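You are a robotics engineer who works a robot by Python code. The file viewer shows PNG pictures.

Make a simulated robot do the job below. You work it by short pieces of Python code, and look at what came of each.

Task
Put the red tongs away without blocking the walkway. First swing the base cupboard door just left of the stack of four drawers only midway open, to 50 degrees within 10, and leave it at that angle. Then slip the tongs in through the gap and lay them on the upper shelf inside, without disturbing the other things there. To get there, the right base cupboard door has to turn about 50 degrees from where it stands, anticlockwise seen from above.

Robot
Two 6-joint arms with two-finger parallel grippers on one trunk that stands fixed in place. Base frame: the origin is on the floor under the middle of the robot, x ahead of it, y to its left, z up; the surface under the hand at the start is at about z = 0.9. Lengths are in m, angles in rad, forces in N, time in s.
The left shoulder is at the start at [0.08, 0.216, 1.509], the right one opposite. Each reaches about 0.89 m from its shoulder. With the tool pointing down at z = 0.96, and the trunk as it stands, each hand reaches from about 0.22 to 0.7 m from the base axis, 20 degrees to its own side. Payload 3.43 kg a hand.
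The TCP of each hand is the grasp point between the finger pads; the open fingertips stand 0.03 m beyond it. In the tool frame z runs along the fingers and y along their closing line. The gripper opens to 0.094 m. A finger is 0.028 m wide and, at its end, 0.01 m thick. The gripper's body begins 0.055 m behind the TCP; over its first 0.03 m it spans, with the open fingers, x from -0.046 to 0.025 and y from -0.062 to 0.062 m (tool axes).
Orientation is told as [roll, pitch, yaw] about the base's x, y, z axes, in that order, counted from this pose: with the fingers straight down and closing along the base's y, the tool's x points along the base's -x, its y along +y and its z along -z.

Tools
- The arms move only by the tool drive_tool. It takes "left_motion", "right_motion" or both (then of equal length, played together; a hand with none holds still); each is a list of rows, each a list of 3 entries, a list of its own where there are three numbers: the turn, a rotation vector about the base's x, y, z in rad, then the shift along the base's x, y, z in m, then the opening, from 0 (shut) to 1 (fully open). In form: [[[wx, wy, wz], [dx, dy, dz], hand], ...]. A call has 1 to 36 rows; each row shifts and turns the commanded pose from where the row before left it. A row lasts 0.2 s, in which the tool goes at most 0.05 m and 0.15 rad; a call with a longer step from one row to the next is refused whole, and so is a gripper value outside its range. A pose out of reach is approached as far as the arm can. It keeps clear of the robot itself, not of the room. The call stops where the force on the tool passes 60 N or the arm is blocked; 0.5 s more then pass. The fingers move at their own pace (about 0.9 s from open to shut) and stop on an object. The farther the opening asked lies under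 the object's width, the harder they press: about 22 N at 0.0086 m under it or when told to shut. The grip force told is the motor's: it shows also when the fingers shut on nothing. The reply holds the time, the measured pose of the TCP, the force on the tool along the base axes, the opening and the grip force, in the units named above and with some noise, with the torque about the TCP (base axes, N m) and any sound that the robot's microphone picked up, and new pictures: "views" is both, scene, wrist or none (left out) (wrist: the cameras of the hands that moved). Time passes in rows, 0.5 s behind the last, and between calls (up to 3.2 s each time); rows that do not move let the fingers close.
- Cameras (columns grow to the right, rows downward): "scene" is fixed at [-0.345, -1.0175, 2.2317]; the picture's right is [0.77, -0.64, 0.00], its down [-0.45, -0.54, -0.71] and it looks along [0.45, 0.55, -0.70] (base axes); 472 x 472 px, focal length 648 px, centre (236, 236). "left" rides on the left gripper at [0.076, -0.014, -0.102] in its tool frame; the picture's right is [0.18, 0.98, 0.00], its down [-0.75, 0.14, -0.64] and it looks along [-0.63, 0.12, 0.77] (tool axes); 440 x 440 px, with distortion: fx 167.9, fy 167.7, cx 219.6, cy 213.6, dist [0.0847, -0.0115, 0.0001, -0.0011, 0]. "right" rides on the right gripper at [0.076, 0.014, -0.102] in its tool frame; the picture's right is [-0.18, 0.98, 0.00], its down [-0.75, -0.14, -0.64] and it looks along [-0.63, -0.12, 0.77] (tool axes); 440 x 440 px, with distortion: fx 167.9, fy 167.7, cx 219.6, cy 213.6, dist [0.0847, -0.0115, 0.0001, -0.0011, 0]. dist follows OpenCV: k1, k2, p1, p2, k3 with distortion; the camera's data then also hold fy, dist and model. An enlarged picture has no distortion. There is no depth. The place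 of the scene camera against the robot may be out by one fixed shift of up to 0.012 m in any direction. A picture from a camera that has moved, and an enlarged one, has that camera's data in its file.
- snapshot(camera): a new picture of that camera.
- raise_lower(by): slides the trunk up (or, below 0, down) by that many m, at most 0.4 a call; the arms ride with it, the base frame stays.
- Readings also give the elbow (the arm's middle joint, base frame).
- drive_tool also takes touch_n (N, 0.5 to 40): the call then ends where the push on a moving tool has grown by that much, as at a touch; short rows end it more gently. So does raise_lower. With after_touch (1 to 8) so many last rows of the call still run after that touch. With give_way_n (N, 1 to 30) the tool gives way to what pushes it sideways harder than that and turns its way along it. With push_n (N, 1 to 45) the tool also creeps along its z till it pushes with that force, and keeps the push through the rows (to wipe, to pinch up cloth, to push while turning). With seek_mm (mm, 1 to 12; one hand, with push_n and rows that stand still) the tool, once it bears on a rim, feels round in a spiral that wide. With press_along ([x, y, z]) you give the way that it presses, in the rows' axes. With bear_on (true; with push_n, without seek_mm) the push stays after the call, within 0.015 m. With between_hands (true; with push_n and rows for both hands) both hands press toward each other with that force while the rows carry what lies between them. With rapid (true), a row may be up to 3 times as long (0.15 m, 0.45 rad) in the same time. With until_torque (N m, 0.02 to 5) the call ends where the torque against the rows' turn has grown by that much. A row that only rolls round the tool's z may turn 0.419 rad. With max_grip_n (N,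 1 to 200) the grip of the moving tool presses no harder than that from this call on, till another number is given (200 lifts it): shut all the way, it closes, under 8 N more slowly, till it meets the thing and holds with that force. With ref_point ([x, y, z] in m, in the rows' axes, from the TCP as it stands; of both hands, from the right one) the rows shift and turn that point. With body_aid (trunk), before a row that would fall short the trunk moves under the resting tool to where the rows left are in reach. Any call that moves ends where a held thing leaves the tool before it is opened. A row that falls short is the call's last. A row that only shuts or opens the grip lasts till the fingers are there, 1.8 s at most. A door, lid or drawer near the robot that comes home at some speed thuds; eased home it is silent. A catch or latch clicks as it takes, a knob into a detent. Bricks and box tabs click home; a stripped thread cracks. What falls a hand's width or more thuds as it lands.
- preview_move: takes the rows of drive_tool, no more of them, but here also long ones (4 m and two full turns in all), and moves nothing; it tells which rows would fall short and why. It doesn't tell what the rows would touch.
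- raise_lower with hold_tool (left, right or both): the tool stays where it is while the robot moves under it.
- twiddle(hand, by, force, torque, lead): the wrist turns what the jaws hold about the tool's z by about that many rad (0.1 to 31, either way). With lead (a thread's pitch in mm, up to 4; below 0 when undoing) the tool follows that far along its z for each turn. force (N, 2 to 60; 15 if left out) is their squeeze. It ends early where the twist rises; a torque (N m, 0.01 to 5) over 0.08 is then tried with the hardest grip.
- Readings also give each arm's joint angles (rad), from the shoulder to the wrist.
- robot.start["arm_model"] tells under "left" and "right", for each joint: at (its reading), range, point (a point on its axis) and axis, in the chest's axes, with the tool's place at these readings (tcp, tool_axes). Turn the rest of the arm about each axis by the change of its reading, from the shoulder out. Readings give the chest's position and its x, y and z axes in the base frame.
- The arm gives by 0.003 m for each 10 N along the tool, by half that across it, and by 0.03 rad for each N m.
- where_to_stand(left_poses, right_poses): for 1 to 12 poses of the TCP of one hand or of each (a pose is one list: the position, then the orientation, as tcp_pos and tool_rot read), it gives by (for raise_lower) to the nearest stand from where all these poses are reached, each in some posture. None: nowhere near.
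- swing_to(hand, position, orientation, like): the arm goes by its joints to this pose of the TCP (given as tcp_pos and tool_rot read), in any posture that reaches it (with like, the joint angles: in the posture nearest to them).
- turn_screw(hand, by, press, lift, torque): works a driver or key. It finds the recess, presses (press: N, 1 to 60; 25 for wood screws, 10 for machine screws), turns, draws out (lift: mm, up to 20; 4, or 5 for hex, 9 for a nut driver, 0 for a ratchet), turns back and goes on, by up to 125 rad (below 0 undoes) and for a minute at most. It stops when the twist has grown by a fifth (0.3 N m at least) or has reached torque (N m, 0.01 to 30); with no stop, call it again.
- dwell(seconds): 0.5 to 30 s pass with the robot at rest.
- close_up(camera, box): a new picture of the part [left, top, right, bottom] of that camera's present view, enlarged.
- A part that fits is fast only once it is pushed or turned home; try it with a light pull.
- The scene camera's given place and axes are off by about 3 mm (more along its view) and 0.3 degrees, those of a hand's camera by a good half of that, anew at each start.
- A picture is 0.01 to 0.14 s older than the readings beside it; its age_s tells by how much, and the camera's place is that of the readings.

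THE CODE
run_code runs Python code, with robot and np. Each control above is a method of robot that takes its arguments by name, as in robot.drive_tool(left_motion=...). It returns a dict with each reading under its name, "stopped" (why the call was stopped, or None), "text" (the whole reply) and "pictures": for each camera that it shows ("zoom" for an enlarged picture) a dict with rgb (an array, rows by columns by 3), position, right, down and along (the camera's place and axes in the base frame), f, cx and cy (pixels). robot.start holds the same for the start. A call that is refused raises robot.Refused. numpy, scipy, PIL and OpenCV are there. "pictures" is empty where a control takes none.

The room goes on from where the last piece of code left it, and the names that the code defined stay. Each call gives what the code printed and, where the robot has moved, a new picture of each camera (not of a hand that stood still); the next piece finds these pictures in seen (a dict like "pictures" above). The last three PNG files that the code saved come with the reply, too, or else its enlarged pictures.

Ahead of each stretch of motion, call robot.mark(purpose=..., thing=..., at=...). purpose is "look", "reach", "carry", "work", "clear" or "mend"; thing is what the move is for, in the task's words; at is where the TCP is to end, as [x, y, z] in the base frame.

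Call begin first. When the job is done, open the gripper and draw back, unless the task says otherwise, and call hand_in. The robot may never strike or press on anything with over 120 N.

Request:
begin()

```text
The code runs in /workdir/runs/start0.
clock: 0.0
left_tcp_pos: [0.5631, 0.1696, 1.0859]
left_tool_rot: [0.001, -0.001, -0.001]
left_wrist_force: [-0.5, -0.2, -0.4]
left_wrist_torque: [0.01, 0.03, 0.02]
left_gripper_width: 0.0939
left_grasp_force: 0.0
left_joint angles: [-0.096, 0.417, 0.0, 1.583, 0.0, -2.0, 0.096]
left_elbow: [0.2627, 0.1971, 1.1926]
right_tcp_pos: [0.5474, -0.3255, 1.0851]
right_tool_rot: [0.0, -0.001, 0.001]
right_wrist_force: [0.1, -0.3, 0.3]
right_wrist_torque: [-0.02, 0.0, 0.03]
right_gripper_width: 0.0941
right_grasp_force: 0.1
right_joint angles: [0.23, 0.408, 0.0, 1.599, 0.0, -2.005, -0.23]
right_elbow: [0.2548, -0.2565, 1.1927]
trunk travel left (down, up): [-0.84, 0.0]
chest position: [-0.0007, 0.0009, 1.5079]
chest axes: [[1.0, 0.0, -0.0003], [0.0, 1.0, 0.0], [0.0003, 0.0, 1.0]]
at 0 s; pictures: scene, right, left
```

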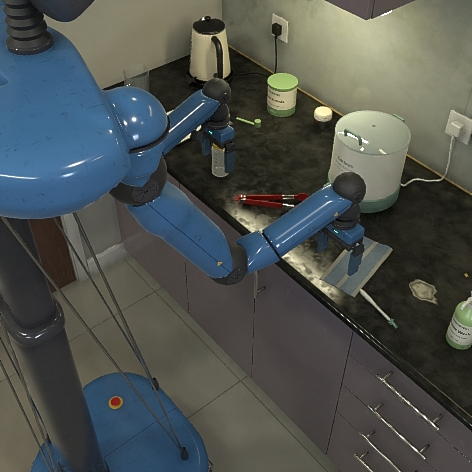

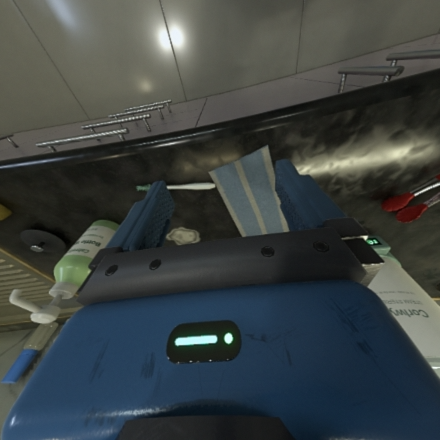

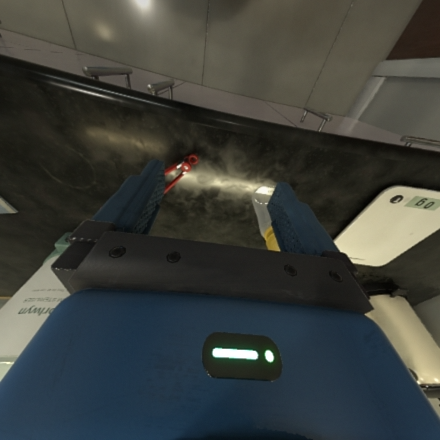

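```python
import numpy as np, cv2
from PIL import Image
print(robot.start.keys())
for k,v in robot.start['pictures'].items():
    print(k,{a:(b if a!='rgb' else b.shape) for a,b in v.items()})
print(robot.start['arm_model'])
S0=robot.start['pictures']
z1=robot.close_up(camera='scene',box=[200,160,340,300])
Image.fromarray(z1['pictures']['zoom']['rgb']).save('a.png')
print({a:(b if a!='rgb' else b.shape) for a,b in z1['pictures']['zoom'].items()})
z2=robot.close_up(camera='scene',box=[120,200,392,472])
Image.fromarray(z2['pictures']['zoom']['rgb']).save('b.png')
Image.fromarray(S0['scene']['rgb']).resize((944,944),Image.LANCZOS).save('c.png')
```

```text
dict_keys(['stopped', 'text', 'clock', 'left_tcp_pos', 'left_tool_rot', 'left_wrist_force', 'left_wrist_torque', 'left_gripper_width', 'left_grasp_force', 'left_joint angles', 'left_elbow', 'right_tcp_pos', 'right_tool_rot', 'right_wrist_force', 'right_wrist_torque', 'right_gripper_width', 'right_grasp_force', 'right_joint angles', 'right_elbow', 'trunk travel left (down, up)', 'chest position', 'chest axes', 'pictures', 'arm_model'])
scene {'position': array([-0.345 , -1.0175,  2.2317]), 'right': array([ 0.7717, -0.636 ,  0.    ]), 'down': array([-0.4471, -0.5425, -0.7112]), 'along': array([ 0.4523,  0.5488, -0.703 ]), 'f': 648.4, 'cx': 236.0, 'cy': 236.0, 'age_s': 0.118, 'rgb': (472, 472, 3)}
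right {'position': array([ 0.4714, -0.3121,  1.1872]), 'right': array([ 1.830e-01,  9.831e-01, -2.000e-04]), 'down': array([ 0.7534, -0.1402,  0.6423]), 'along': array([ 0.6315, -0.1177, -0.7664]), 'f': 167.9, 'cx': 219.6, 'cy': 213.6, 'fy': 167.7, 'dist': array([ 0.0847, -0.0115,  0.0001, -0.0011,  0.    ]), 'model': 'radial', 'age_s': 0.046, 'rgb': (440, 440, 3)}
left {'position': array([0.4858, 0.1542, 1.1884]), 'right': array([-1.853e-01,  9.827e-01, -4.000e-04]), 'down': array([0.753 , 0.1422, 0.6424]), 'along': array([ 0.6313,  0.1187, -0.7663]), 'f': 167.9, 'cx': 219.6, 'cy': 213.6, 'fy': 167.7, 'dist': array([ 0.0847, -0.0115,  0.0001, -0.0011,  0.    ]), 'model': 'radial', 'age_s': 0.02, 'rgb': (440, 440, 3)}
{'left': {'at': [-0.09652, 0.41713, 0.0, 1.58371, 0.0, -2.00067, 0.09634], 'range': [[-1.8675, 1.8675], [-1.15192, 2.16421], [0.0, 0.0], [0.03491, 2.56563], [-2.86234, 2.86234], [-2.00713, 2.00713], [-3.00197, 3.00197]], 'point': [[0.0796, 0.2157, 0.1021], [0.0796, 0.2157, 0.0002], [0.1235, 0.2114, -0.0992], [0.2595, 0.1983, -0.3161], [0.3668, 0.1879, -0.3074], [0.5621, 0.169, -0.2173], [0.5622, 0.169, -0.2873]], 'axis': [[-0.0003, 0.0, 1.0], [-0.0963, -0.9954, 0.0], [0.0, 0.0, 0.0], [-0.0963, -0.9954, 0.0], [-0.9046, 0.0875, -0.4171], [-0.0963, -0.9954, 0.0], [-0.0003, 0.0, 1.0]], 'slides': [False, False, False, False, False, False, False], 'tcp': [0.5622, 0.169, -0.4223], 'tool_axes': [[-1.0, 0.0, -0.0003], [0.0, 1.0, 0.0], [0.0003, 0.0, -1.0]]}, 'right': {'at': [0.23038, 0.40806, 0.0, 1.5982, -0.00017, -2.00608, -0.23038], 'range': [[-1.8675, 1.8675], [-1.15192, 2.16421], [0.0, 0.0], [0.03491, 2.56563], [-2.86234, 2.86234], [-2.00713, 2.00713], [-3.00197, 3.00197]], 'point': [[0.0796, -0.2156, 0.1021], [0.0796, -0.2156, 0.0002], [0.1216, -0.2254, -0.0996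], [0.2528, -0.2562, -0.3177], [0.3577, -0.2808, -0.3084], [0.5483, -0.3255, -0.2173], [0.5483, -0.3255, -0.2873]], 'axis': [[0.0003, 0.0, -1.0], [-0.2284, -0.9736, 0.0], [0.0, 0.0, 0.0], [-0.2284, -0.9736, 0.0], [0.8826, -0.207, 0.422], [-0.2284, -0.9736, 0.0001], [0.0003, -0.0001, -1.0]], 'slides': [False, False, False, False, False, False, False], 'tcp': [0.5483, -0.3255, -0.4223], 'tool_axes': [[-1.0, 0.0, -0.0003], [0.0, 1.0, -0.0001], [0.0003, -0.0001, -1.0]]}}
{'position': array([-0.345 , -1.0175,  2.2317]), 'right': array([ 0.7717, -0.636 ,  0.    ]), 'down': array([-0.4471, -0.5425, -0.7112]), 'along': array([ 0.4523,  0.5488, -0.703 ]), 'f': 2186.1, 'cx': 121.4, 'cy': 256.2, 'age_s': 0.118, 'rgb': (472, 472, 3)}
at 0 s; pictures: a.png, b.png, c.png
```

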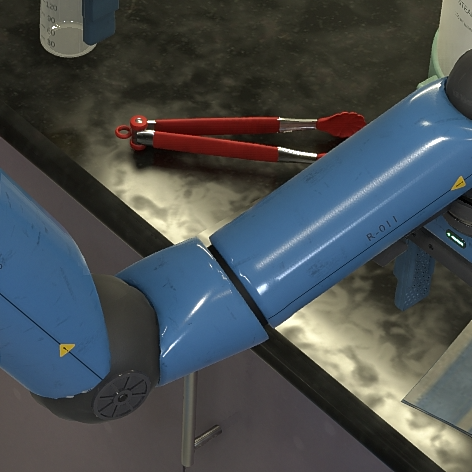

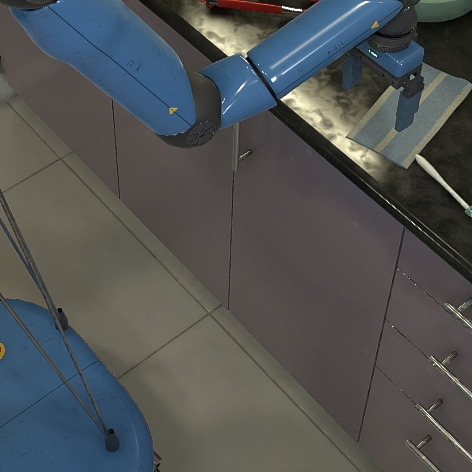

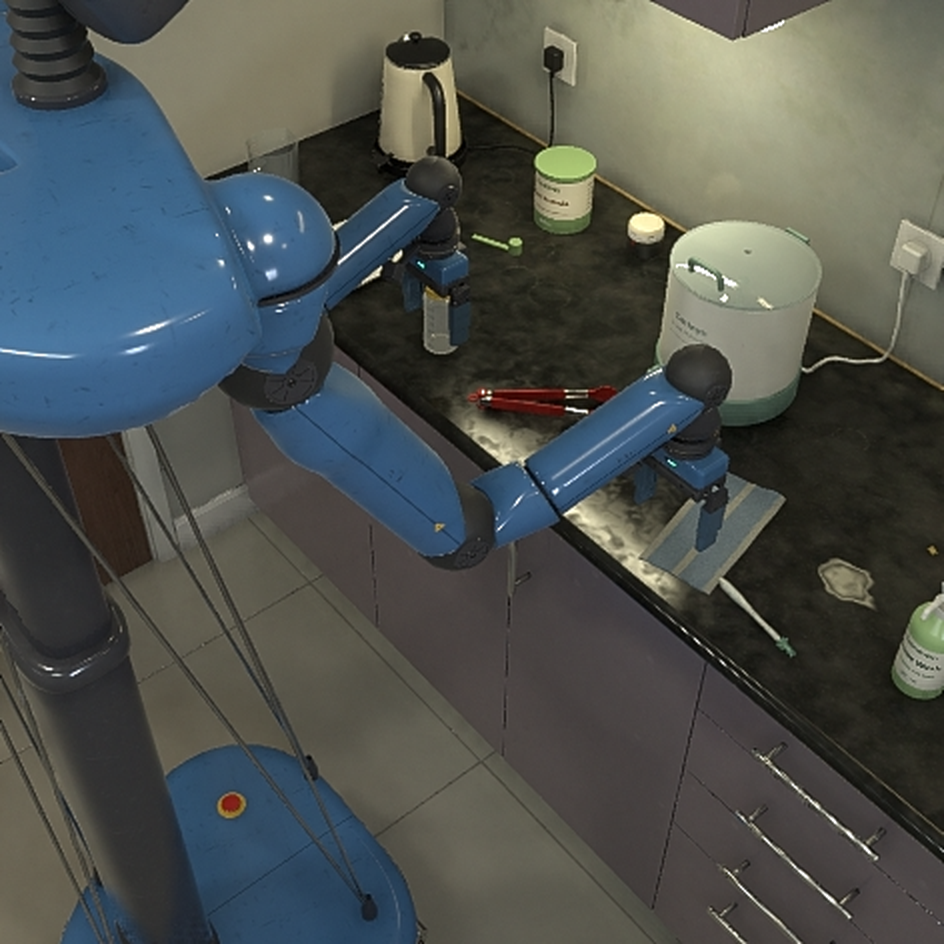

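```python
def ray(p,u,v):
    if 'dist' in p and p.get('dist') is not None:
        K=np.array([[p['f'],0,p['cx']],[0,p.get('fy',p['f']),p['cy']],[0,0,1.]])
        x,y=cv2.undistortPointsIter(np.array([[[u,v]]],float),K,np.array(p['dist'],float),None,None,(3,100,1e-9))[0,0]
    else:
        x=(u-p['cx'])/p['f'];y=(v-p['cy'])/p.get('fy',p['f'])
    d=x*np.array(p['right'])+y*np.array(p['down'])+np.array(p['along'])
    return np.array(p['position'],float),d/np.linalg.norm(d)
def onplane(p,u,v,ax,val):
    o,d=ray(p,u,v); return o+d*(val-o[ax])/d[ax]
def tri(*obs):
    A=np.zeros((3,3));b=np.zeros(3)
    R=[ray(*o) for o in obs]
    for o,d in R:
        M=np.eye(3)-np.outer(d,d);A+=M;b+=M@o
    X=np.linalg.solve(A,b)
    return X,[round(float(np.linalg.norm(np.cross(X-o,d))),4) for o,d in R]
def proj(p,X):
    X=np.atleast_2d(X)-np.array(p['position'])
    c=np.stack([X@np.array(p['right']),X@np.array(p['down']),X@np.array(p['along'])],1)
    K=np.array([[p['f'],0,p['cx']],[0,p.get('fy',p['f']),p['cy']],[0,0,1.]])
    d=np.array(p['dist'],float) if p.get('dist') is not None else np.zeros(5)
    return cv2.projectPoints(c,np.zeros(3),np.zeros(3),K,d)[0][:,0]
def cu(cam,box,name=None,scale=2):
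    p=robot.close_up(camera=cam,box=box)['pictures']['zoom']
    if name:
        im=Image.fromarray(p['rgb']); im.resize((im.width*scale,im.height*scale),Image.LANCZOS).save(name)
    return p
np.set_printoptions(precision=4,suppress=True)
zl=cu('left',[70,40,200,170],'a.png')
zr=cu('right',[315,15,440,140],'b.png')
zs=cu('scene',[220,250,300,330],'c.png')
for p in (zl,zr,zs): print({a:(b if a!='rgb' else b.shape) for a,b in p.items()})
```

```text
{'position': array([0.4858, 0.1542, 1.1884]), 'right': array([-0.1853,  0.9827, -0.0004]), 'down': array([0.753 , 0.1422, 0.6424]), 'along': array([ 0.6313,  0.1187, -0.7663]), 'f': 601.1, 'cx': 504.8, 'cy': 584.5, 'age_s': 0.02, 'rgb': (440, 440, 3)}
{'position': array([ 0.4714, -0.3121,  1.1872]), 'right': array([ 0.183 ,  0.9831, -0.0002]), 'down': array([ 0.7534, -0.1402,  0.6423]), 'along': array([ 0.6315, -0.1177, -0.7664]), 'f': 645.3, 'cx': -332.4, 'cy': 696.9, 'age_s': 0.046, 'rgb': (440, 440, 3)}
{'position': array([-0.345 , -1.0175,  2.2317]), 'right': array([ 0.7717, -0.636 ,  0.    ]), 'down': array([-0.4471, -0.5425, -0.7112]), 'along': array([ 0.4523,  0.5488, -0.703 ]), 'f': 3825.6, 'cx': 94.4, 'cy': -82.6, 'age_s': 0.118, 'rgb': (472, 472, 3)}
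at 0 s; pictures: a.png, b.png, c.png
```

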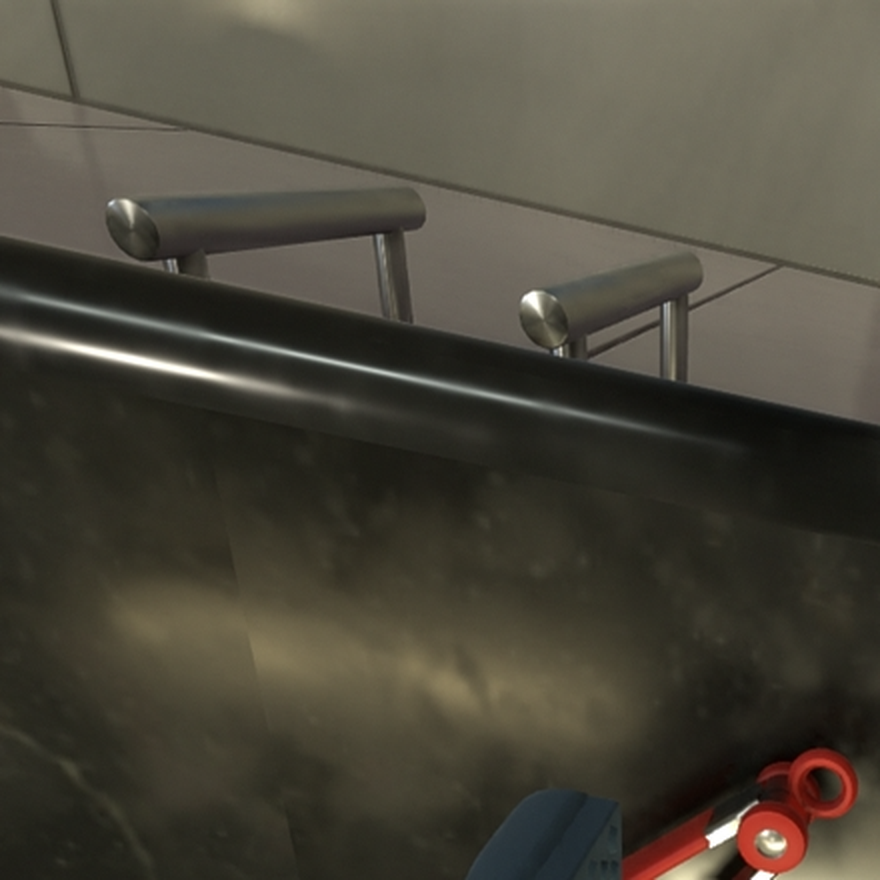

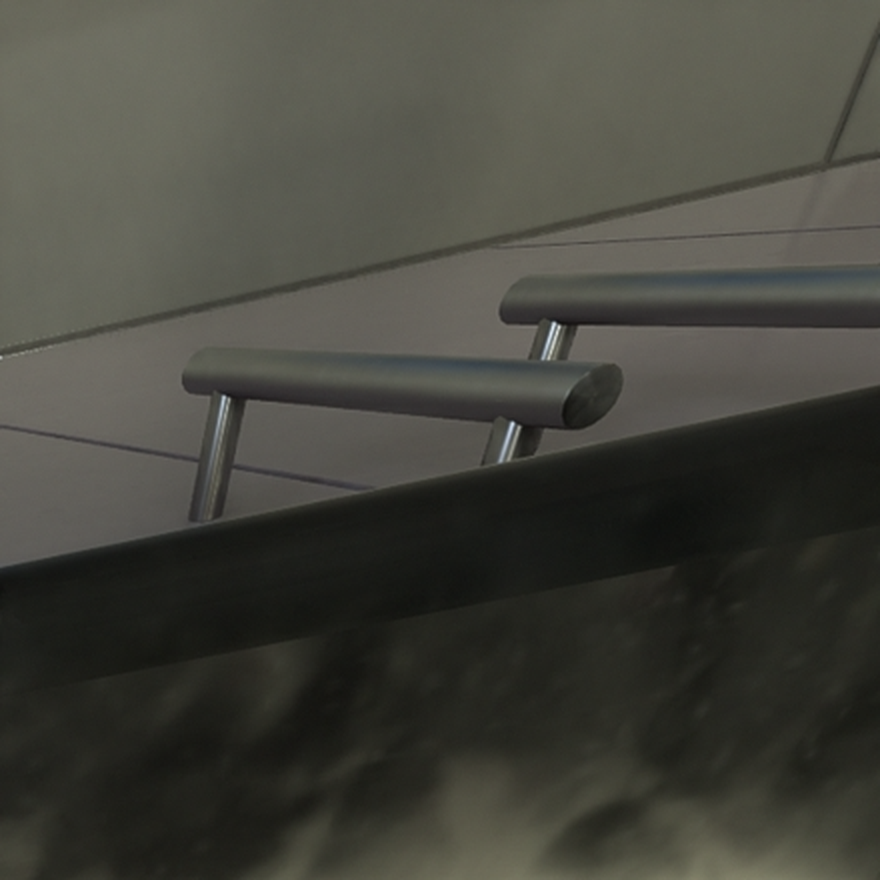

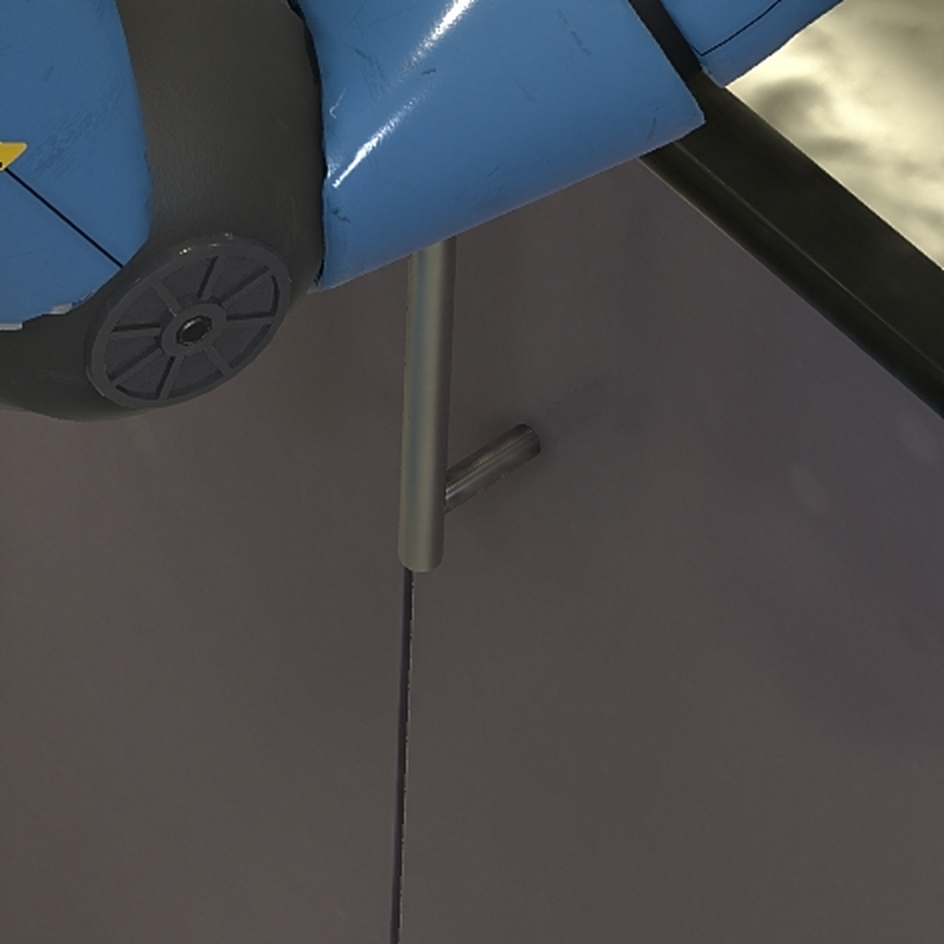

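```python
h=lambda u,v:((u+.5)/2-.5,(v+.5)/2-.5)
print('top',tri((zl,*h(132,228)),(zr,*h(594,396))))
print('bottom',tri((zl,*h(412,208)),(zr,*h(199,371))))
print('bottom',tri((zl,*h(412,208)),(zr,*h(199,371)),(zs,*h(421,556))))
print('bottom 2',tri((zl,*h(688,272)),(zr,*h(517,300))))
print('post base',tri((zr,*h(205,517)),(zs,*h(527,438))))
sc=S0['scene']; zb=z2['pictures']['zoom']; za=z1['pictures']['zoom']
print('tongs ring',tri((zl,*h(823,783)),(za,123,131)))
print('tongs pivot',tri((zl,*h(771,843)),(za,139,121)))
for x in (0.47,0.48,0.49,0.5):
    print(x,[onplane(zb,u,v,0,x) for u,v in [(228,308),(233,200),(404,228),(358,443),(119,198),(113,100)]])
```

```text
top (array([ 0.5354, -0.0453,  0.8321]), [0.0001, 0.0001])
bottom (array([ 0.5357, -0.0445,  0.6629]), [0.0001, 0.0001])
bottom (array([ 0.536 , -0.0445,  0.6646]), [0.0008, 0.001, 0.0012])
bottom 2 (array([0.5357, 0.0484, 0.6626]), [0.0002, 0.0002])
post base (array([ 0.5717, -0.0468,  0.6893]), [0.0005, 0.0005])
tongs ring (array([0.603 , 0.1317, 0.9181]), [0.0009, 0.0009])
tongs pivot (array([0.614 , 0.1223, 0.9302]), [0.0009, 0.0009])
0.47 [array([ 0.47  , -0.1101,  0.3569]), array([ 0.47  , -0.1147,  0.6967]), array([ 0.47  , -0.4679,  0.9793]), array([ 0.47  , -0.4654,  0.3497]), array([0.47  , 0.2454, 0.3524]), array([0.47  , 0.2382, 0.66  ])]
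0.48 [array([ 0.48  , -0.099 ,  0.3339]), array([ 0.48  , -0.1036,  0.6779]), array([ 0.48  , -0.4611,  0.9639]), array([ 0.48  , -0.4586,  0.3266]), array([0.48  , 0.2609, 0.3293]), array([0.48  , 0.2536, 0.6408])]
0.49 [array([ 0.49  , -0.0879,  0.3109]), array([ 0.49  , -0.0925,  0.6591]), array([ 0.49  , -0.4544,  0.9486]), array([ 0.49  , -0.4519,  0.3035]), array([0.49  , 0.2764, 0.3063]), array([0.49  , 0.2691, 0.6215])]
0.5 [array([ 0.5   , -0.0767,  0.2879]), array([ 0.5   , -0.0815,  0.6402]), array([ 0.5   , -0.4476,  0.9332]), array([ 0.5   , -0.4451,  0.2804]), array([0.5   , 0.2919, 0.2832]), array([0.5   , 0.2845, 0.6022])]
at 0 s; pictures: none, as the robot has not moved
```

```python
for x in (0.57,0.575):
    print(x,[onplane(zb,u,v,0,x) for u,v in [(228,308),(233,200),(404,228),(358,443),(119,198),(113,100)]])
print('gap from right cam',[onplane(zr,*h(u,v),0,0.572) for u,v in [(2,427),(365,488)]])
print('gap from left cam',[onplane(zl,*h(u,v),0,0.572) for u,v in [(590,355),(780,268),(2,124),(185,129)]])
print('counter edge', [onplane(zl,*h(u,v),2,0.885) for u,v in [(2,236),(878,425)]],[onplane(zr,*h(u,v),2,0.885) for u,v in [(2,567),(878,386)]])
zt=cu('scene',[228,160,318,250],'a.png')
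zr2=cu('right',[360,160,440,240],'b.png')
zl2=cu('left',[140,135,220,215],'c.png')
```

```text
0.57 [array([0.57  , 0.0012, 0.1269]), array([ 0.57  , -0.0039,  0.5084]), array([ 0.57  , -0.4004,  0.8256]), array([ 0.57  , -0.3977,  0.1188]), array([0.57  , 0.4004, 0.1218]), array([0.57  , 0.3923, 0.4672])]
0.575 [array([0.575 , 0.0068, 0.1154]), array([0.575 , 0.0016, 0.499 ]), array([ 0.575 , -0.3971,  0.818 ]), array([ 0.575 , -0.3943,  0.1072]), array([0.575 , 0.4081, 0.1103]), array([0.575 , 0.4   , 0.4576])]
gap from right cam [array([ 0.572 , -0.0034,  0.4089]), array([ 0.572 , -0.0023,  0.6941])]
gap from left cam [array([0.572 , 0.0053, 0.6313]), array([0.572 , 0.0056, 0.1349]), array([ 0.572 , -0.3879,  0.3223]), array([ 0.572 , -0.3939,  0.1209])]
counter edge [array([ 0.5343, -0.0415,  0.885 ]), array([0.5341, 0.134 , 0.885 ])] [array([ 0.5337, -0.1891,  0.885 ]), array([ 0.5337, -0.0341,  0.885 ])]
at 0 s; pictures: a.png, b.png, c.png
```

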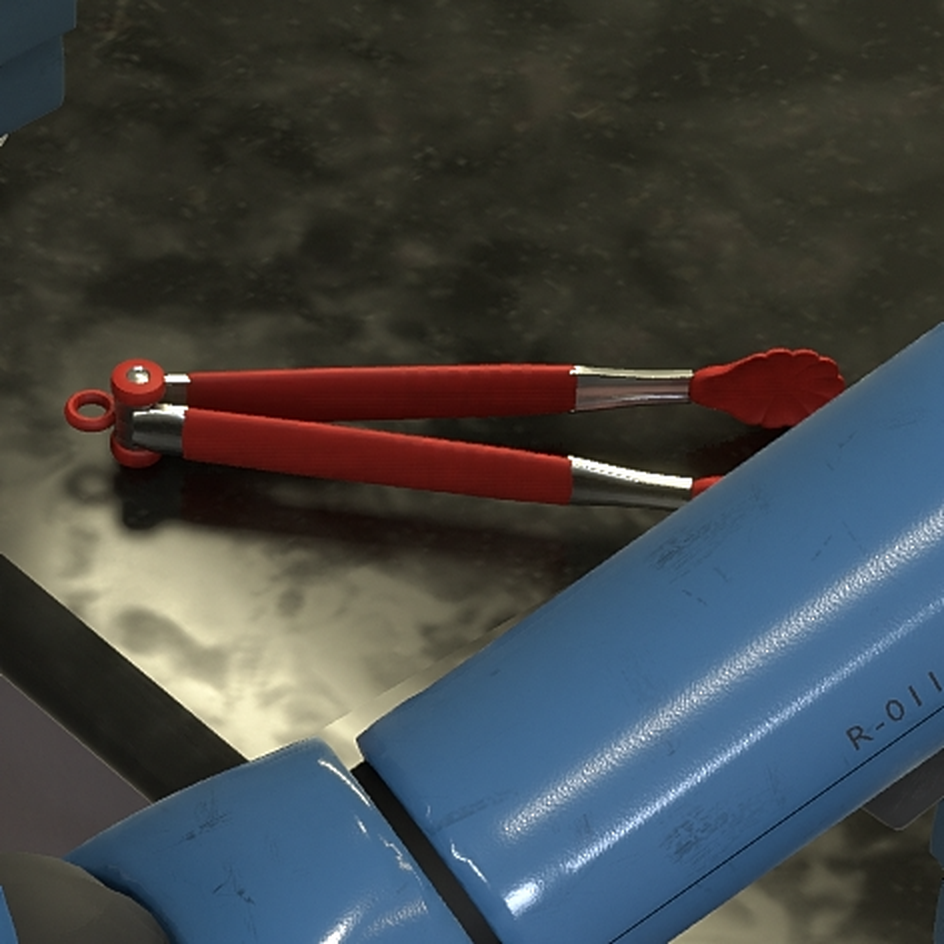

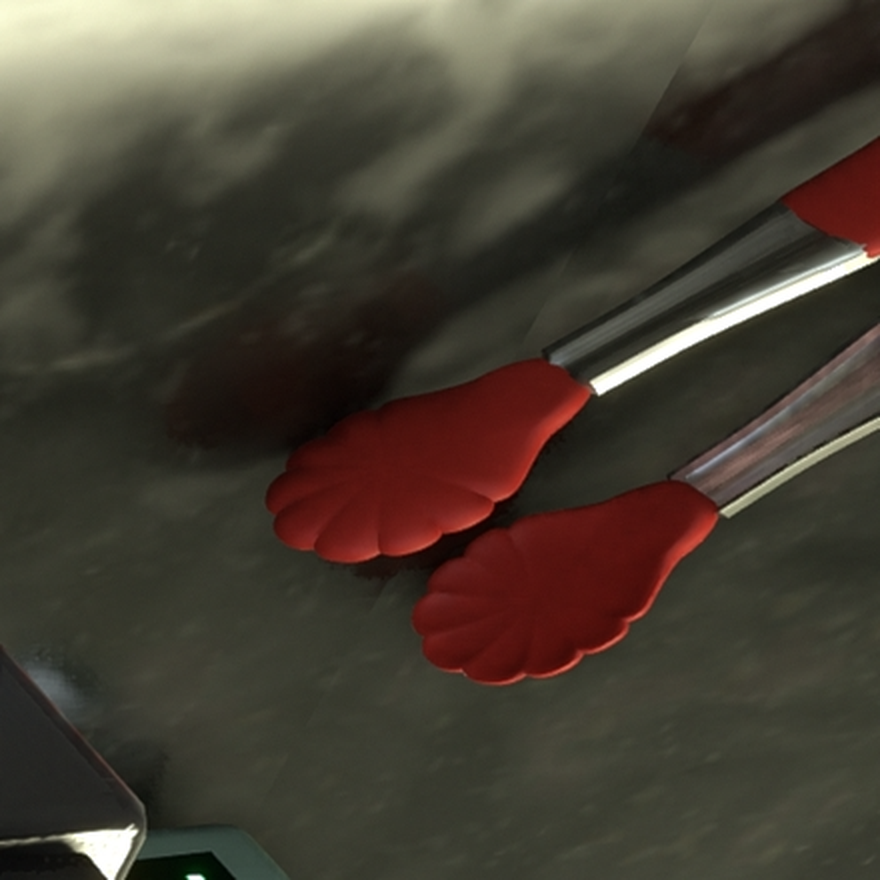

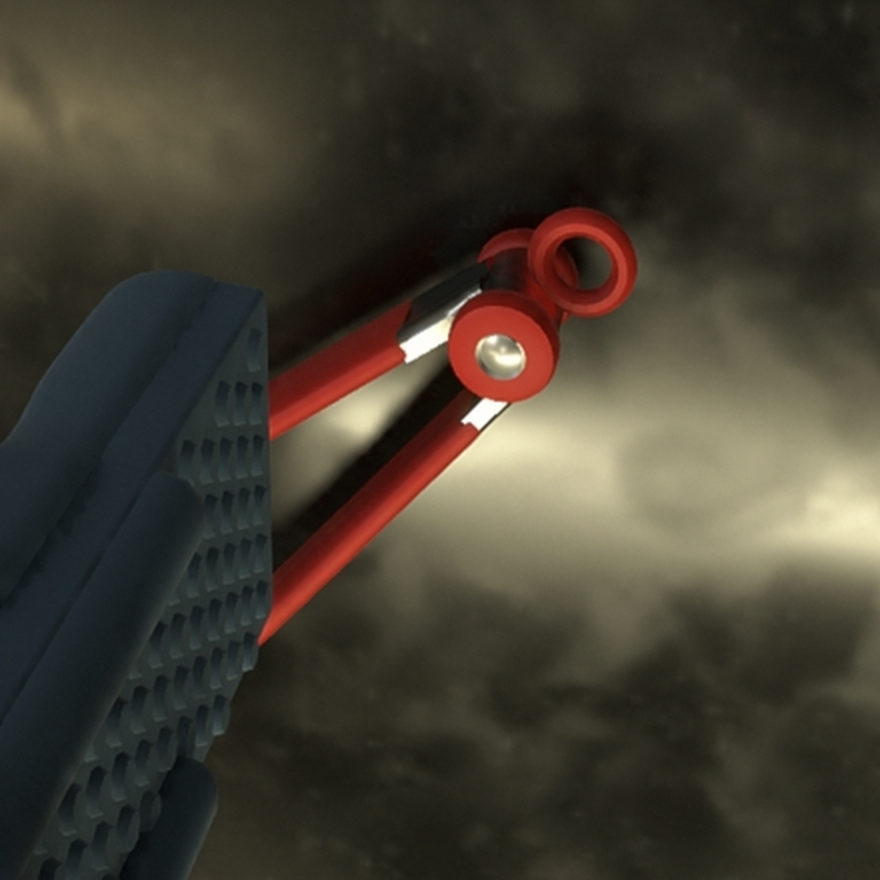

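```python
print('ring',tri((zl2,*h(583,262)),(zt,*h(90,410))))
print('pivot top',tri((zl2,*h(501,356)),(zt,*h(138,375))))
print('far head neck',tri((zr2,*h(695,495)),(zt,*h(692,386))))
print('near head neck',tri((zr2,*h(568,373)),(zt,*h(692,494))))
print('far tip',tri((zr2,*h(414,625)),(zt,*h(846,388))))
print('near sleeve end',tri((zr2,*h(825,228)),(zt,*h(570,480))))
for z in (0.918,):
    print('near tip',onplane(zr2,*h(267,510),2,z),'far tip',onplane(zr2,*h(414,625),2,z))
    print('far sleeve end',onplane(zt,*h(575,388),2,z),'near',onplane(zt,*h(570,480),2,z))
    print('far sleeve start',onplane(zt,*h(188,395),2,z),'near',onplane(zt,*h(185,433),2,z))
print('head top',tri((zr2,*h(560,673)),(zt,*h(780,349))),'head bottom',tri((zr2,*h(535,517)),(zt,*h(778,428))))
from scipy.spatial.transform import Rotation as Rot
AM=robot.start['arm_model']
def fk(side,q,chest=(0,0,1.508)):
    m=AM[side];pts=np.array(m['point'],float);ax=np.array(m['axis'],float)
    tcp=np.array(m['tcp']);T=np.array(m['tool_axes']).T
    for i in range(7):
        if np.linalg.norm(ax[i])<.5: continue
        R=Rot.from_rotvec(ax[i]/np.linalg.norm(ax[i])*(q[i]-m['at'][i])).as_matrix()
        p=pts[i].copy()
        pts[i+1:]=(pts[i+1:]-p)@R.T+p; ax[i+1:]=ax[i+1:]@R.T
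        tcp=R@(tcp-p)+p;T=R@T
    c=np.array(chest)
    return tcp+c,T,pts+c
print(fk('left',robot.start['left_joint angles']))
print(fk('left',np.zeros(7)))
print(fk('right',np.zeros(7)))
```

```text
ring (array([0.6034, 0.1318, 0.9171]), [0.0008, 0.0008])
pivot top (array([0.6137, 0.1225, 0.9311]), [0.0009, 0.0009])
far head neck (array([0.7485, 0.0309, 0.9133]), [0.0015, 0.0015])
near head neck (array([ 0.7147, -0.0051,  0.9148]), [0.0016, 0.0016])
far tip (array([0.8022, 0.022 , 0.8884]), [0.0037, 0.0037])
near sleeve end (array([0.6905, 0.0202, 0.9163]), [0.0016, 0.0016])
near tip [ 0.7318 -0.0472  0.918 ] far tip [ 0.7658 -0.0102  0.918 ]
far sleeve end [0.7194 0.0484 0.918 ] near [0.6912 0.0196 0.918 ]
far sleeve start [0.63  0.118 0.918] near [0.6186 0.1058 0.918 ]
head top (array([0.7792, 0.0207, 0.9195]), [0.0027, 0.0027]) head bottom (array([ 0.7426, -0.0063,  0.9236]), [0.0049, 0.0049])
(array([0.5622, 0.1693, 1.0854]), array([[-1.    , -0.0002,  0.0001],
       [-0.0002,  1.    ,  0.    ],
       [-0.0001,  0.    , -1.    ]]), array([[0.0796, 0.2157, 1.6101],
       [0.0796, 0.2157, 1.5082],
       [0.1235, 0.2114, 1.4088],
       [0.2595, 0.1984, 1.1919],
       [0.3668, 0.1881, 1.2005],
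       [0.5622, 0.1692, 1.2904],
       [0.5623, 0.1692, 1.2204]]))
(array([0.0798, 0.2157, 0.6233]), array([[-1.    , -0.0002,  0.0001],
       [-0.0002,  1.    , -0.    ],
       [-0.0001, -0.    , -1.    ]]), array([[0.0796, 0.2157, 1.6101],
       [0.0796, 0.2157, 1.5082],
       [0.0797, 0.2156, 1.3995],
       [0.1167, 0.2157, 1.1458],
       [0.0797, 0.2157, 1.0442],
       [0.0798, 0.2157, 0.8283],
       [0.0798, 0.2157, 0.7583]]))
(array([ 0.0797, -0.2156,  0.6233]), array([[-1.    ,  0.0001,  0.0001],
       [ 0.0001,  1.    ,  0.    ],
       [-0.0001,  0.    , -1.    ]]), array([[ 0.0796, -0.2156,  1.6101],
       [ 0.0796, -0.2156,  1.5082],
       [ 0.0796, -0.2156,  1.3995],
       [ 0.1167, -0.2156,  1.1458],
       [ 0.0797, -0.2156,  1.0442],
       [ 0.0797, -0.2156,  0.8283],
       [ 0.0797, -0.2156,  0.7583]]))
at 0 s; pictures: none, as the robot has not moved
```

```python
zh=cu('scene',[170,70,280,180],'a.png')
zh2=cu('scene',[285,165,400,280],'b.png')
zbase=cu('scene',[0,252,220,472],'c.png')
print('bottle',onplane(sc,220.5,171,2,0.9))
for z in (0.15,0.2,0.25,0.3,0.35):
    print(z,[onplane(sc,u,v,2,z) for u,v in [(155,387),(184,457),(116,402),(178,410),(200,438),(206,460),(120,372)]])
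```

```text
bottle [0.6641 0.2861 0.9   ]
0.15 [array([0.2584, 0.1854, 0.15  ]), array([ 0.1791, -0.1039,  0.15  ]), array([0.1137, 0.2235, 0.15  ]), array([0.2682, 0.0541, 0.15  ]), array([ 0.2633, -0.0829,  0.15  ]), array([ 0.2302, -0.16  ,  0.15  ]), array([0.1936, 0.3231, 0.15  ])]
0.2 [array([0.2439, 0.1565, 0.2   ]), array([ 0.1665, -0.1259,  0.2   ]), array([0.1027, 0.1936, 0.2   ]), array([0.2535, 0.0283, 0.2   ]), array([ 0.2487, -0.1053,  0.2   ]), array([ 0.2164, -0.1805,  0.2   ]), array([0.1806, 0.2909, 0.2   ])]
0.25 [array([0.2294, 0.1276, 0.25  ]), array([ 0.1539, -0.1478,  0.25  ]), array([0.0916, 0.1638, 0.25  ]), array([0.2387, 0.0026, 0.25  ]), array([ 0.2341, -0.1278,  0.25  ]), array([ 0.2026, -0.2011,  0.25  ]), array([0.1677, 0.2587, 0.25  ])]
0.3 [array([0.2149, 0.0987, 0.3   ]), array([ 0.1413, -0.1698,  0.3   ]), array([0.0806, 0.134 , 0.3   ]), array([ 0.224 , -0.0232,  0.3   ]), array([ 0.2195, -0.1502,  0.3   ]), array([ 0.1888, -0.2217,  0.3   ]), array([0.1547, 0.2265, 0.3   ])]
0.35 [array([0.2004, 0.0698, 0.35  ]), array([ 0.1288, -0.1917,  0.35  ]), array([0.0696, 0.1042, 0.35  ]), array([ 0.2093, -0.0489,  0.35  ]), array([ 0.2049, -0.1727,  0.35  ]), array([ 0.1749, -0.2423,  0.35  ]), array([0.1418, 0.1943, 0.35  ])]
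at 0 s; pictures: a.png, b.png, c.png
```

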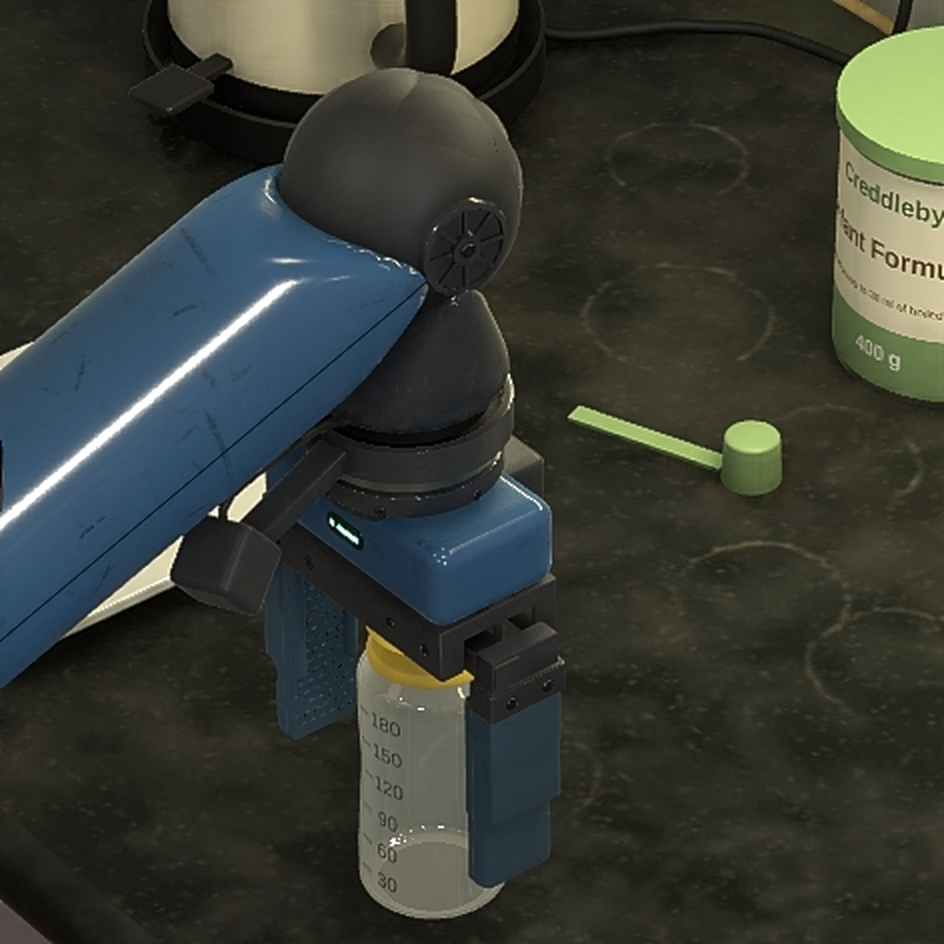

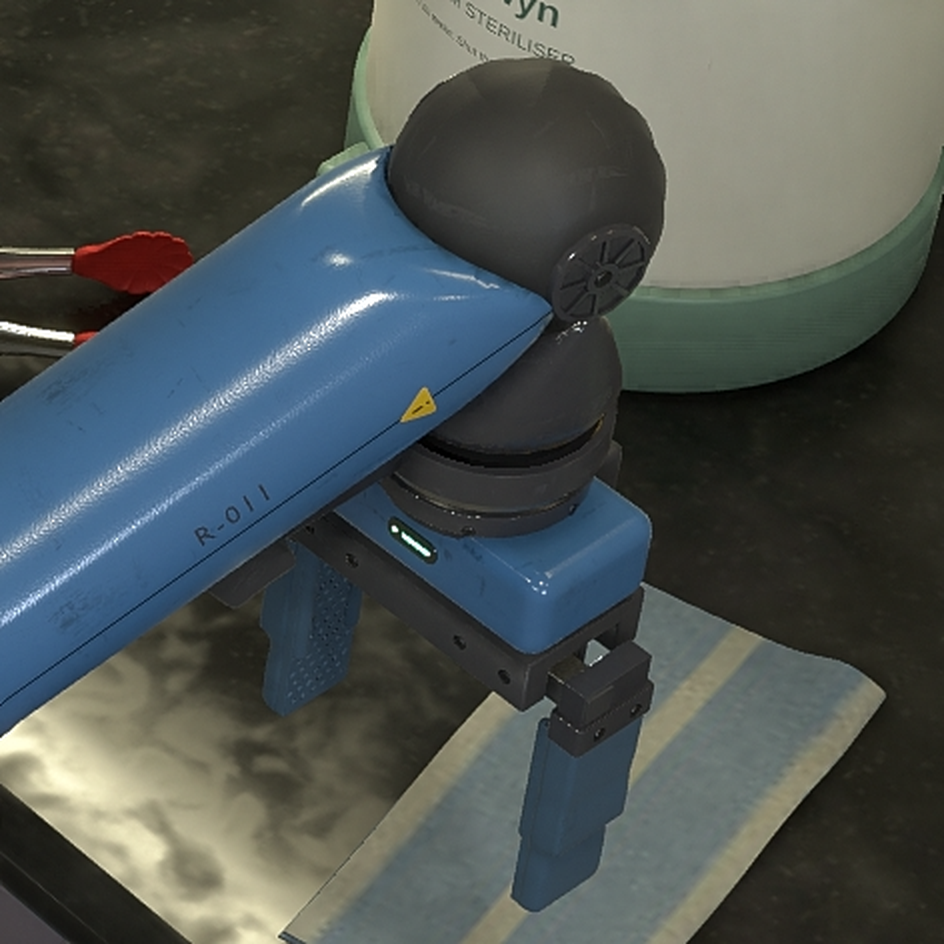

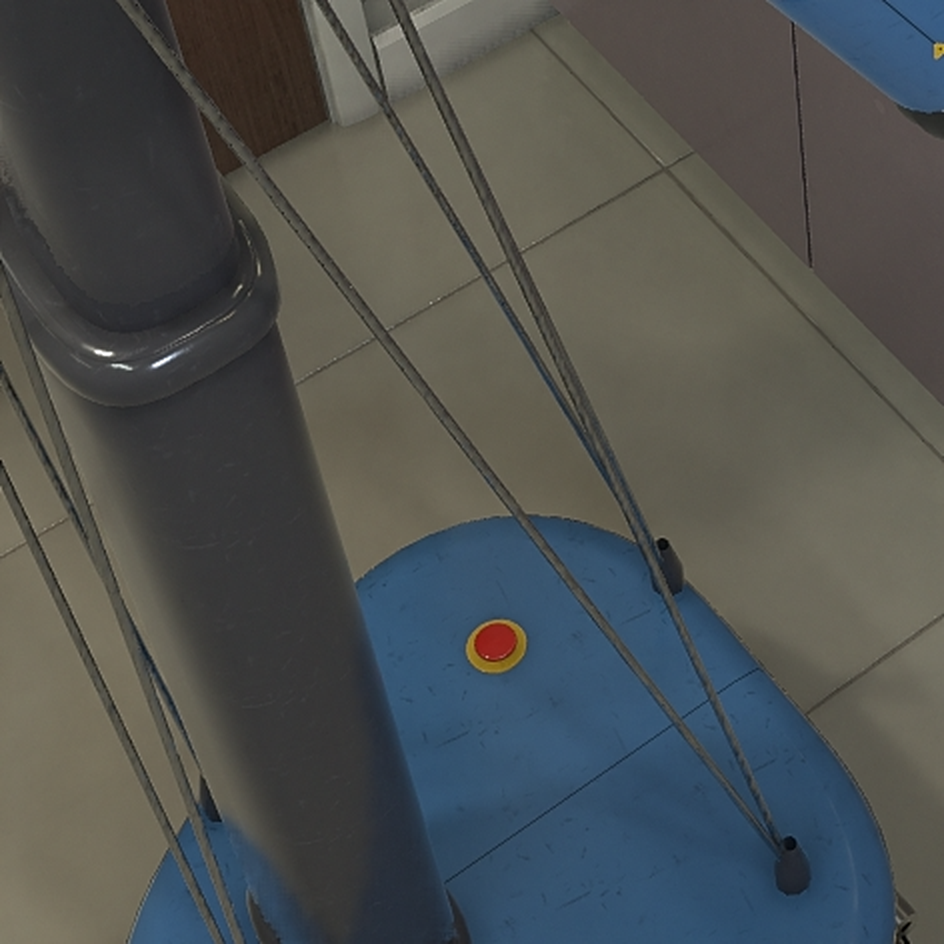

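```python
from scipy.optimize import least_squares
from scipy.spatial.transform import Slerp
from scipy.interpolate import CubicSpline, PchipInterpolator
D=np.deg2rad
R0=np.diag([-1.,1,-1])
def ori(yaw,down,roll=0):
    return Rot.from_euler('z',D(yaw)).as_matrix()@Rot.from_euler('y',-D(90-down)).as_matrix()@R0@Rot.from_euler('z',D(roll)).as_matrix()
def rpy2R(r): return Rot.from_euler('xyz',r).as_matrix()@R0
def R2rpy(R): return Rot.from_matrix(R@R0.T).as_euler('xyz')
IDX=[0,1,3,4,5,6]
def ik(side,P,R,q0,cz):
    rg=np.array(AM[side]['range'])[IDX]
    def f(x):
        q=np.zeros(7);q[IDX]=x
        t,T,_=fk(side,q,(0,0,cz))
        return np.r_[t-P,0.3*Rot.from_matrix(T@R.T).as_rotvec()]
    x0=np.clip(np.array(q0)[IDX],rg[:,0]+1e-4,rg[:,1]-1e-4)
    s=least_squares(f,x0,bounds=(rg[:,0],rg[:,1]))
    q=np.zeros(7);q[IDX]=s.x
    return q,np.linalg.norm(s.fun)
def simpath(side,poses,q0,cz,every=1):
    q=np.array(q0,float);out=[]
    for i,(P,R,*_) in enumerate(poses):
        q,e=ik(side,P,R,q,cz);pts=fk(side,q,(0,0,cz))[2];out.append(q)
        if i%every==0 or i==len(poses)-1 or e>2e-3: print(i,np.round(P,3),np.round(q[IDX],2),'err %.3f'%e,'elb',np.round(pts[3],2),'wr',np.round(pts[5],2))
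    return out
def torows(P0,Rr,poses):
    rows=[]
    for P,R,g in poses:
        rows.append([Rot.from_matrix(R@Rr.T).as_rotvec().tolist(),(np.array(P)-P0).tolist(),float(g)]);P0=np.array(P);Rr=R
    m=np.max([[np.linalg.norm(r[0]),np.linalg.norm(r[1])] for r in rows],0)
    assert m[0]<=.15 and m[1]<=.05,m
    return rows
def bez(C,t):
    C=[np.array(c,float) for c in C]
    while len(C)>1: C=[a*(1-t)+b*t for a,b in zip(C[:-1],C[1:])]
    return C[0]
def ease(t): return 0.5*t+0.5*(3*t*t-2*t**3)
def curve(C,Ra,Rb,n,g0,g1,rot_end=1.0):
    s=Slerp([0,1],Rot.from_matrix([Ra,Rb]));o=[]
    for i in range(1,n+1):
        t=ease(i/n);o.append((bez(C,t),s(min(1,t/rot_end)).as_matrix(),g0+(g1-g0)*t))
    return o
def show(r,side):
    print('stopped',r['stopped'],'t',r['clock'])
    for k in ('tcp_pos','tool_rot','wrist_force','wrist_torque','gripper_width','grasp_force','joint angles','elbow'): print(' ',k,r[side+'_'+k])
    print('  chest',r['chest position'])
    for l in r['text'].split('\n'):
        if 'sound' in l.lower() or 'heard' in l.lower(): print(l)
bar=np.array([0.5355,-0.045,0.755]);hinge=np.array([0.575,-0.396,0.755])
Rg=ori(0,25)
G=bar-0.006*Rg[:,2]
pre=G-0.075*Rg[:,2]
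cz=1.508-0.11
P0=np.array(robot.start['right_tcp_pos'])-[0,0,0.11]
path=curve([P0,[0.44,-0.28,0.97],[0.40,-0.06,0.84],pre],rpy2R(robot.start['right_tool_rot']),Rg,14,1,0.55)
arc=[]
for a in np.arange(0,51,5):
    Rz=Rot.from_euler('z',D(a)).as_matrix();arc.append((hinge+Rz@(G-hinge),Rz@Rg,0))
qs=simpath('right',path+arc,robot.start['right_joint angles'],cz)
```

```text
0 [ 0.534 -0.319  0.974] [ 0.23  0.34  1.7   0.01 -1.99 -0.22] err 0.000 elb [ 0.23 -0.25  1.07] wr [ 0.52 -0.32  1.18]
1 [ 0.517 -0.307  0.97 ] [ 0.22  0.25  1.81  0.03 -1.95 -0.21] err 0.000 elb [ 0.2  -0.24  1.06] wr [ 0.49 -0.31  1.17]
2 [ 0.5   -0.29   0.963] [ 0.19  0.15  1.91  0.04 -1.88 -0.18] err 0.000 elb [ 0.17 -0.23  1.05] wr [ 0.46 -0.29  1.16]
3 [ 0.482 -0.267  0.952] [ 0.15  0.04  2.01  0.04 -1.77 -0.13] err 0.000 elb [ 0.13 -0.22  1.04] wr [ 0.43 -0.27  1.15]
4 [ 0.465 -0.239  0.938] [ 0.08 -0.08  2.07  0.03 -1.62 -0.07] err 0.000 elb [ 0.09 -0.22  1.03] wr [ 0.39 -0.24  1.13]
5 [ 0.452 -0.207  0.92 ] [-0.03 -0.19  2.09 -0.01 -1.43  0.03] err 0.000 elb [ 0.05 -0.22  1.04] wr [ 0.36 -0.21  1.1 ]
6 [ 0.441 -0.174  0.899] [-0.16 -0.28  2.07 -0.09 -1.23  0.17] err 0.000 elb [ 0.02 -0.23  1.04] wr [ 0.33 -0.17  1.07]
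7 [ 0.435 -0.141  0.878] [-0.32 -0.32  2.   -0.22 -1.04  0.37] err 0.000 elb [ 0.   -0.24  1.04] wr [ 0.31 -0.14  1.04]
8 [ 0.433 -0.111  0.857] [-0.46 -0.33  1.89 -0.41 -0.89  0.6 ] err 0.000 elb [ 0.01 -0.25  1.04] wr [ 0.29 -0.11  1.  ]
9 [ 0.434 -0.087  0.837] [-0.57 -0.31  1.77 -0.62 -0.79  0.86] err 0.000 elb [ 0.02 -0.26  1.04] wr [ 0.28 -0.09  0.97]
10 [ 0.439 -0.068  0.82 ] [-0.65 -0.27  1.64 -0.83 -0.73  1.11] err 0.000 elb [ 0.03 -0.25  1.04] wr [ 0.27 -0.07  0.94]
11 [ 0.447 -0.055  0.806] [-0.7  -0.22  1.52 -1.04 -0.69  1.33] err 0.000 elb [ 0.05 -0.24  1.04] wr [ 0.27 -0.06  0.91]
12 [ 0.455 -0.048  0.796] [-0.71 -0.18  1.41 -1.22 -0.66  1.52] err 0.000 elb [ 0.06 -0.24  1.04] wr [ 0.27 -0.05  0.89]
13 [ 0.462 -0.045  0.789] [-0.72 -0.15  1.32 -1.37 -0.65  1.67] err 0.000 elb [ 0.07 -0.23  1.03] wr [ 0.28 -0.04  0.88]
14 [ 0.53  -0.045  0.758] [-0.57  0.07  0.96 -1.63 -0.51  1.9 ] err 0.000 elb [ 0.13 -0.18  1.04] wr [ 0.34 -0.04  0.84]
15 [ 0.5   -0.05   0.758] [-0.57 -0.04  1.09 -1.65 -0.43  1.88] err 0.000 elb [ 0.1  -0.2   1.03] wr [ 0.31 -0.07  0.84]
16 [ 0.47  -0.058  0.758] [-0.54 -0.14  1.19 -1.73 -0.34  1.9 ] err 0.000 elb [ 0.07 -0.22  1.03] wr [ 0.29 -0.09  0.84]
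17 [ 0.441 -0.069  0.758] [-0.5  -0.23  1.27 -1.94 -0.23  2.05] err 0.000 elb [ 0.04 -0.24  1.04] wr [ 0.26 -0.12  0.84]
18 [ 0.413 -0.082  0.758] [-0.42 -0.32  1.33 -2.64 -0.13  2.67] err 0.000 elb [ 0.01 -0.25  1.04] wr [ 0.24 -0.15  0.84]
19 [ 0.386 -0.097  0.758] [-0.43 -0.39  1.4  -2.86 -0.13  2.86] err 0.018 elb [-0.02 -0.26  1.05] wr [ 0.21 -0.16  0.85]
20 [ 0.361 -0.114  0.758] [-0.46 -0.47  1.45 -2.86 -0.14  2.84] err 0.039 elb [-0.04 -0.27  1.06] wr [ 0.18 -0.17  0.85]
21 [ 0.337 -0.134  0.758] [-0.51 -0.54  1.48 -2.86 -0.17  2.82] err 0.062 elb [-0.05 -0.29  1.07] wr [ 0.15 -0.18  0.85]
22 [ 0.315 -0.156  0.758] [-0.57 -0.6   1.5  -2.86 -0.23  2.81] err 0.084 elb [-0.07 -0.31  1.08] wr [ 0.12 -0.19  0.85]
23 [ 0.295 -0.18   0.758] [-0.66 -0.67  1.48 -2.86 -0.33  2.82] err 0.105 elb [-0.08 -0.34  1.09] wr [ 0.09 -0.21  0.85]
24 [ 0.277 -0.205  0.758] [-1.87 -0.88  1.36 -1.86 -0.96  2.63] err 0.033 elb [ 0.15 -0.46  1.14] wr [ 0.12 -0.35  0.84]
at 0 s; pictures: none, as the robot has not moved
```

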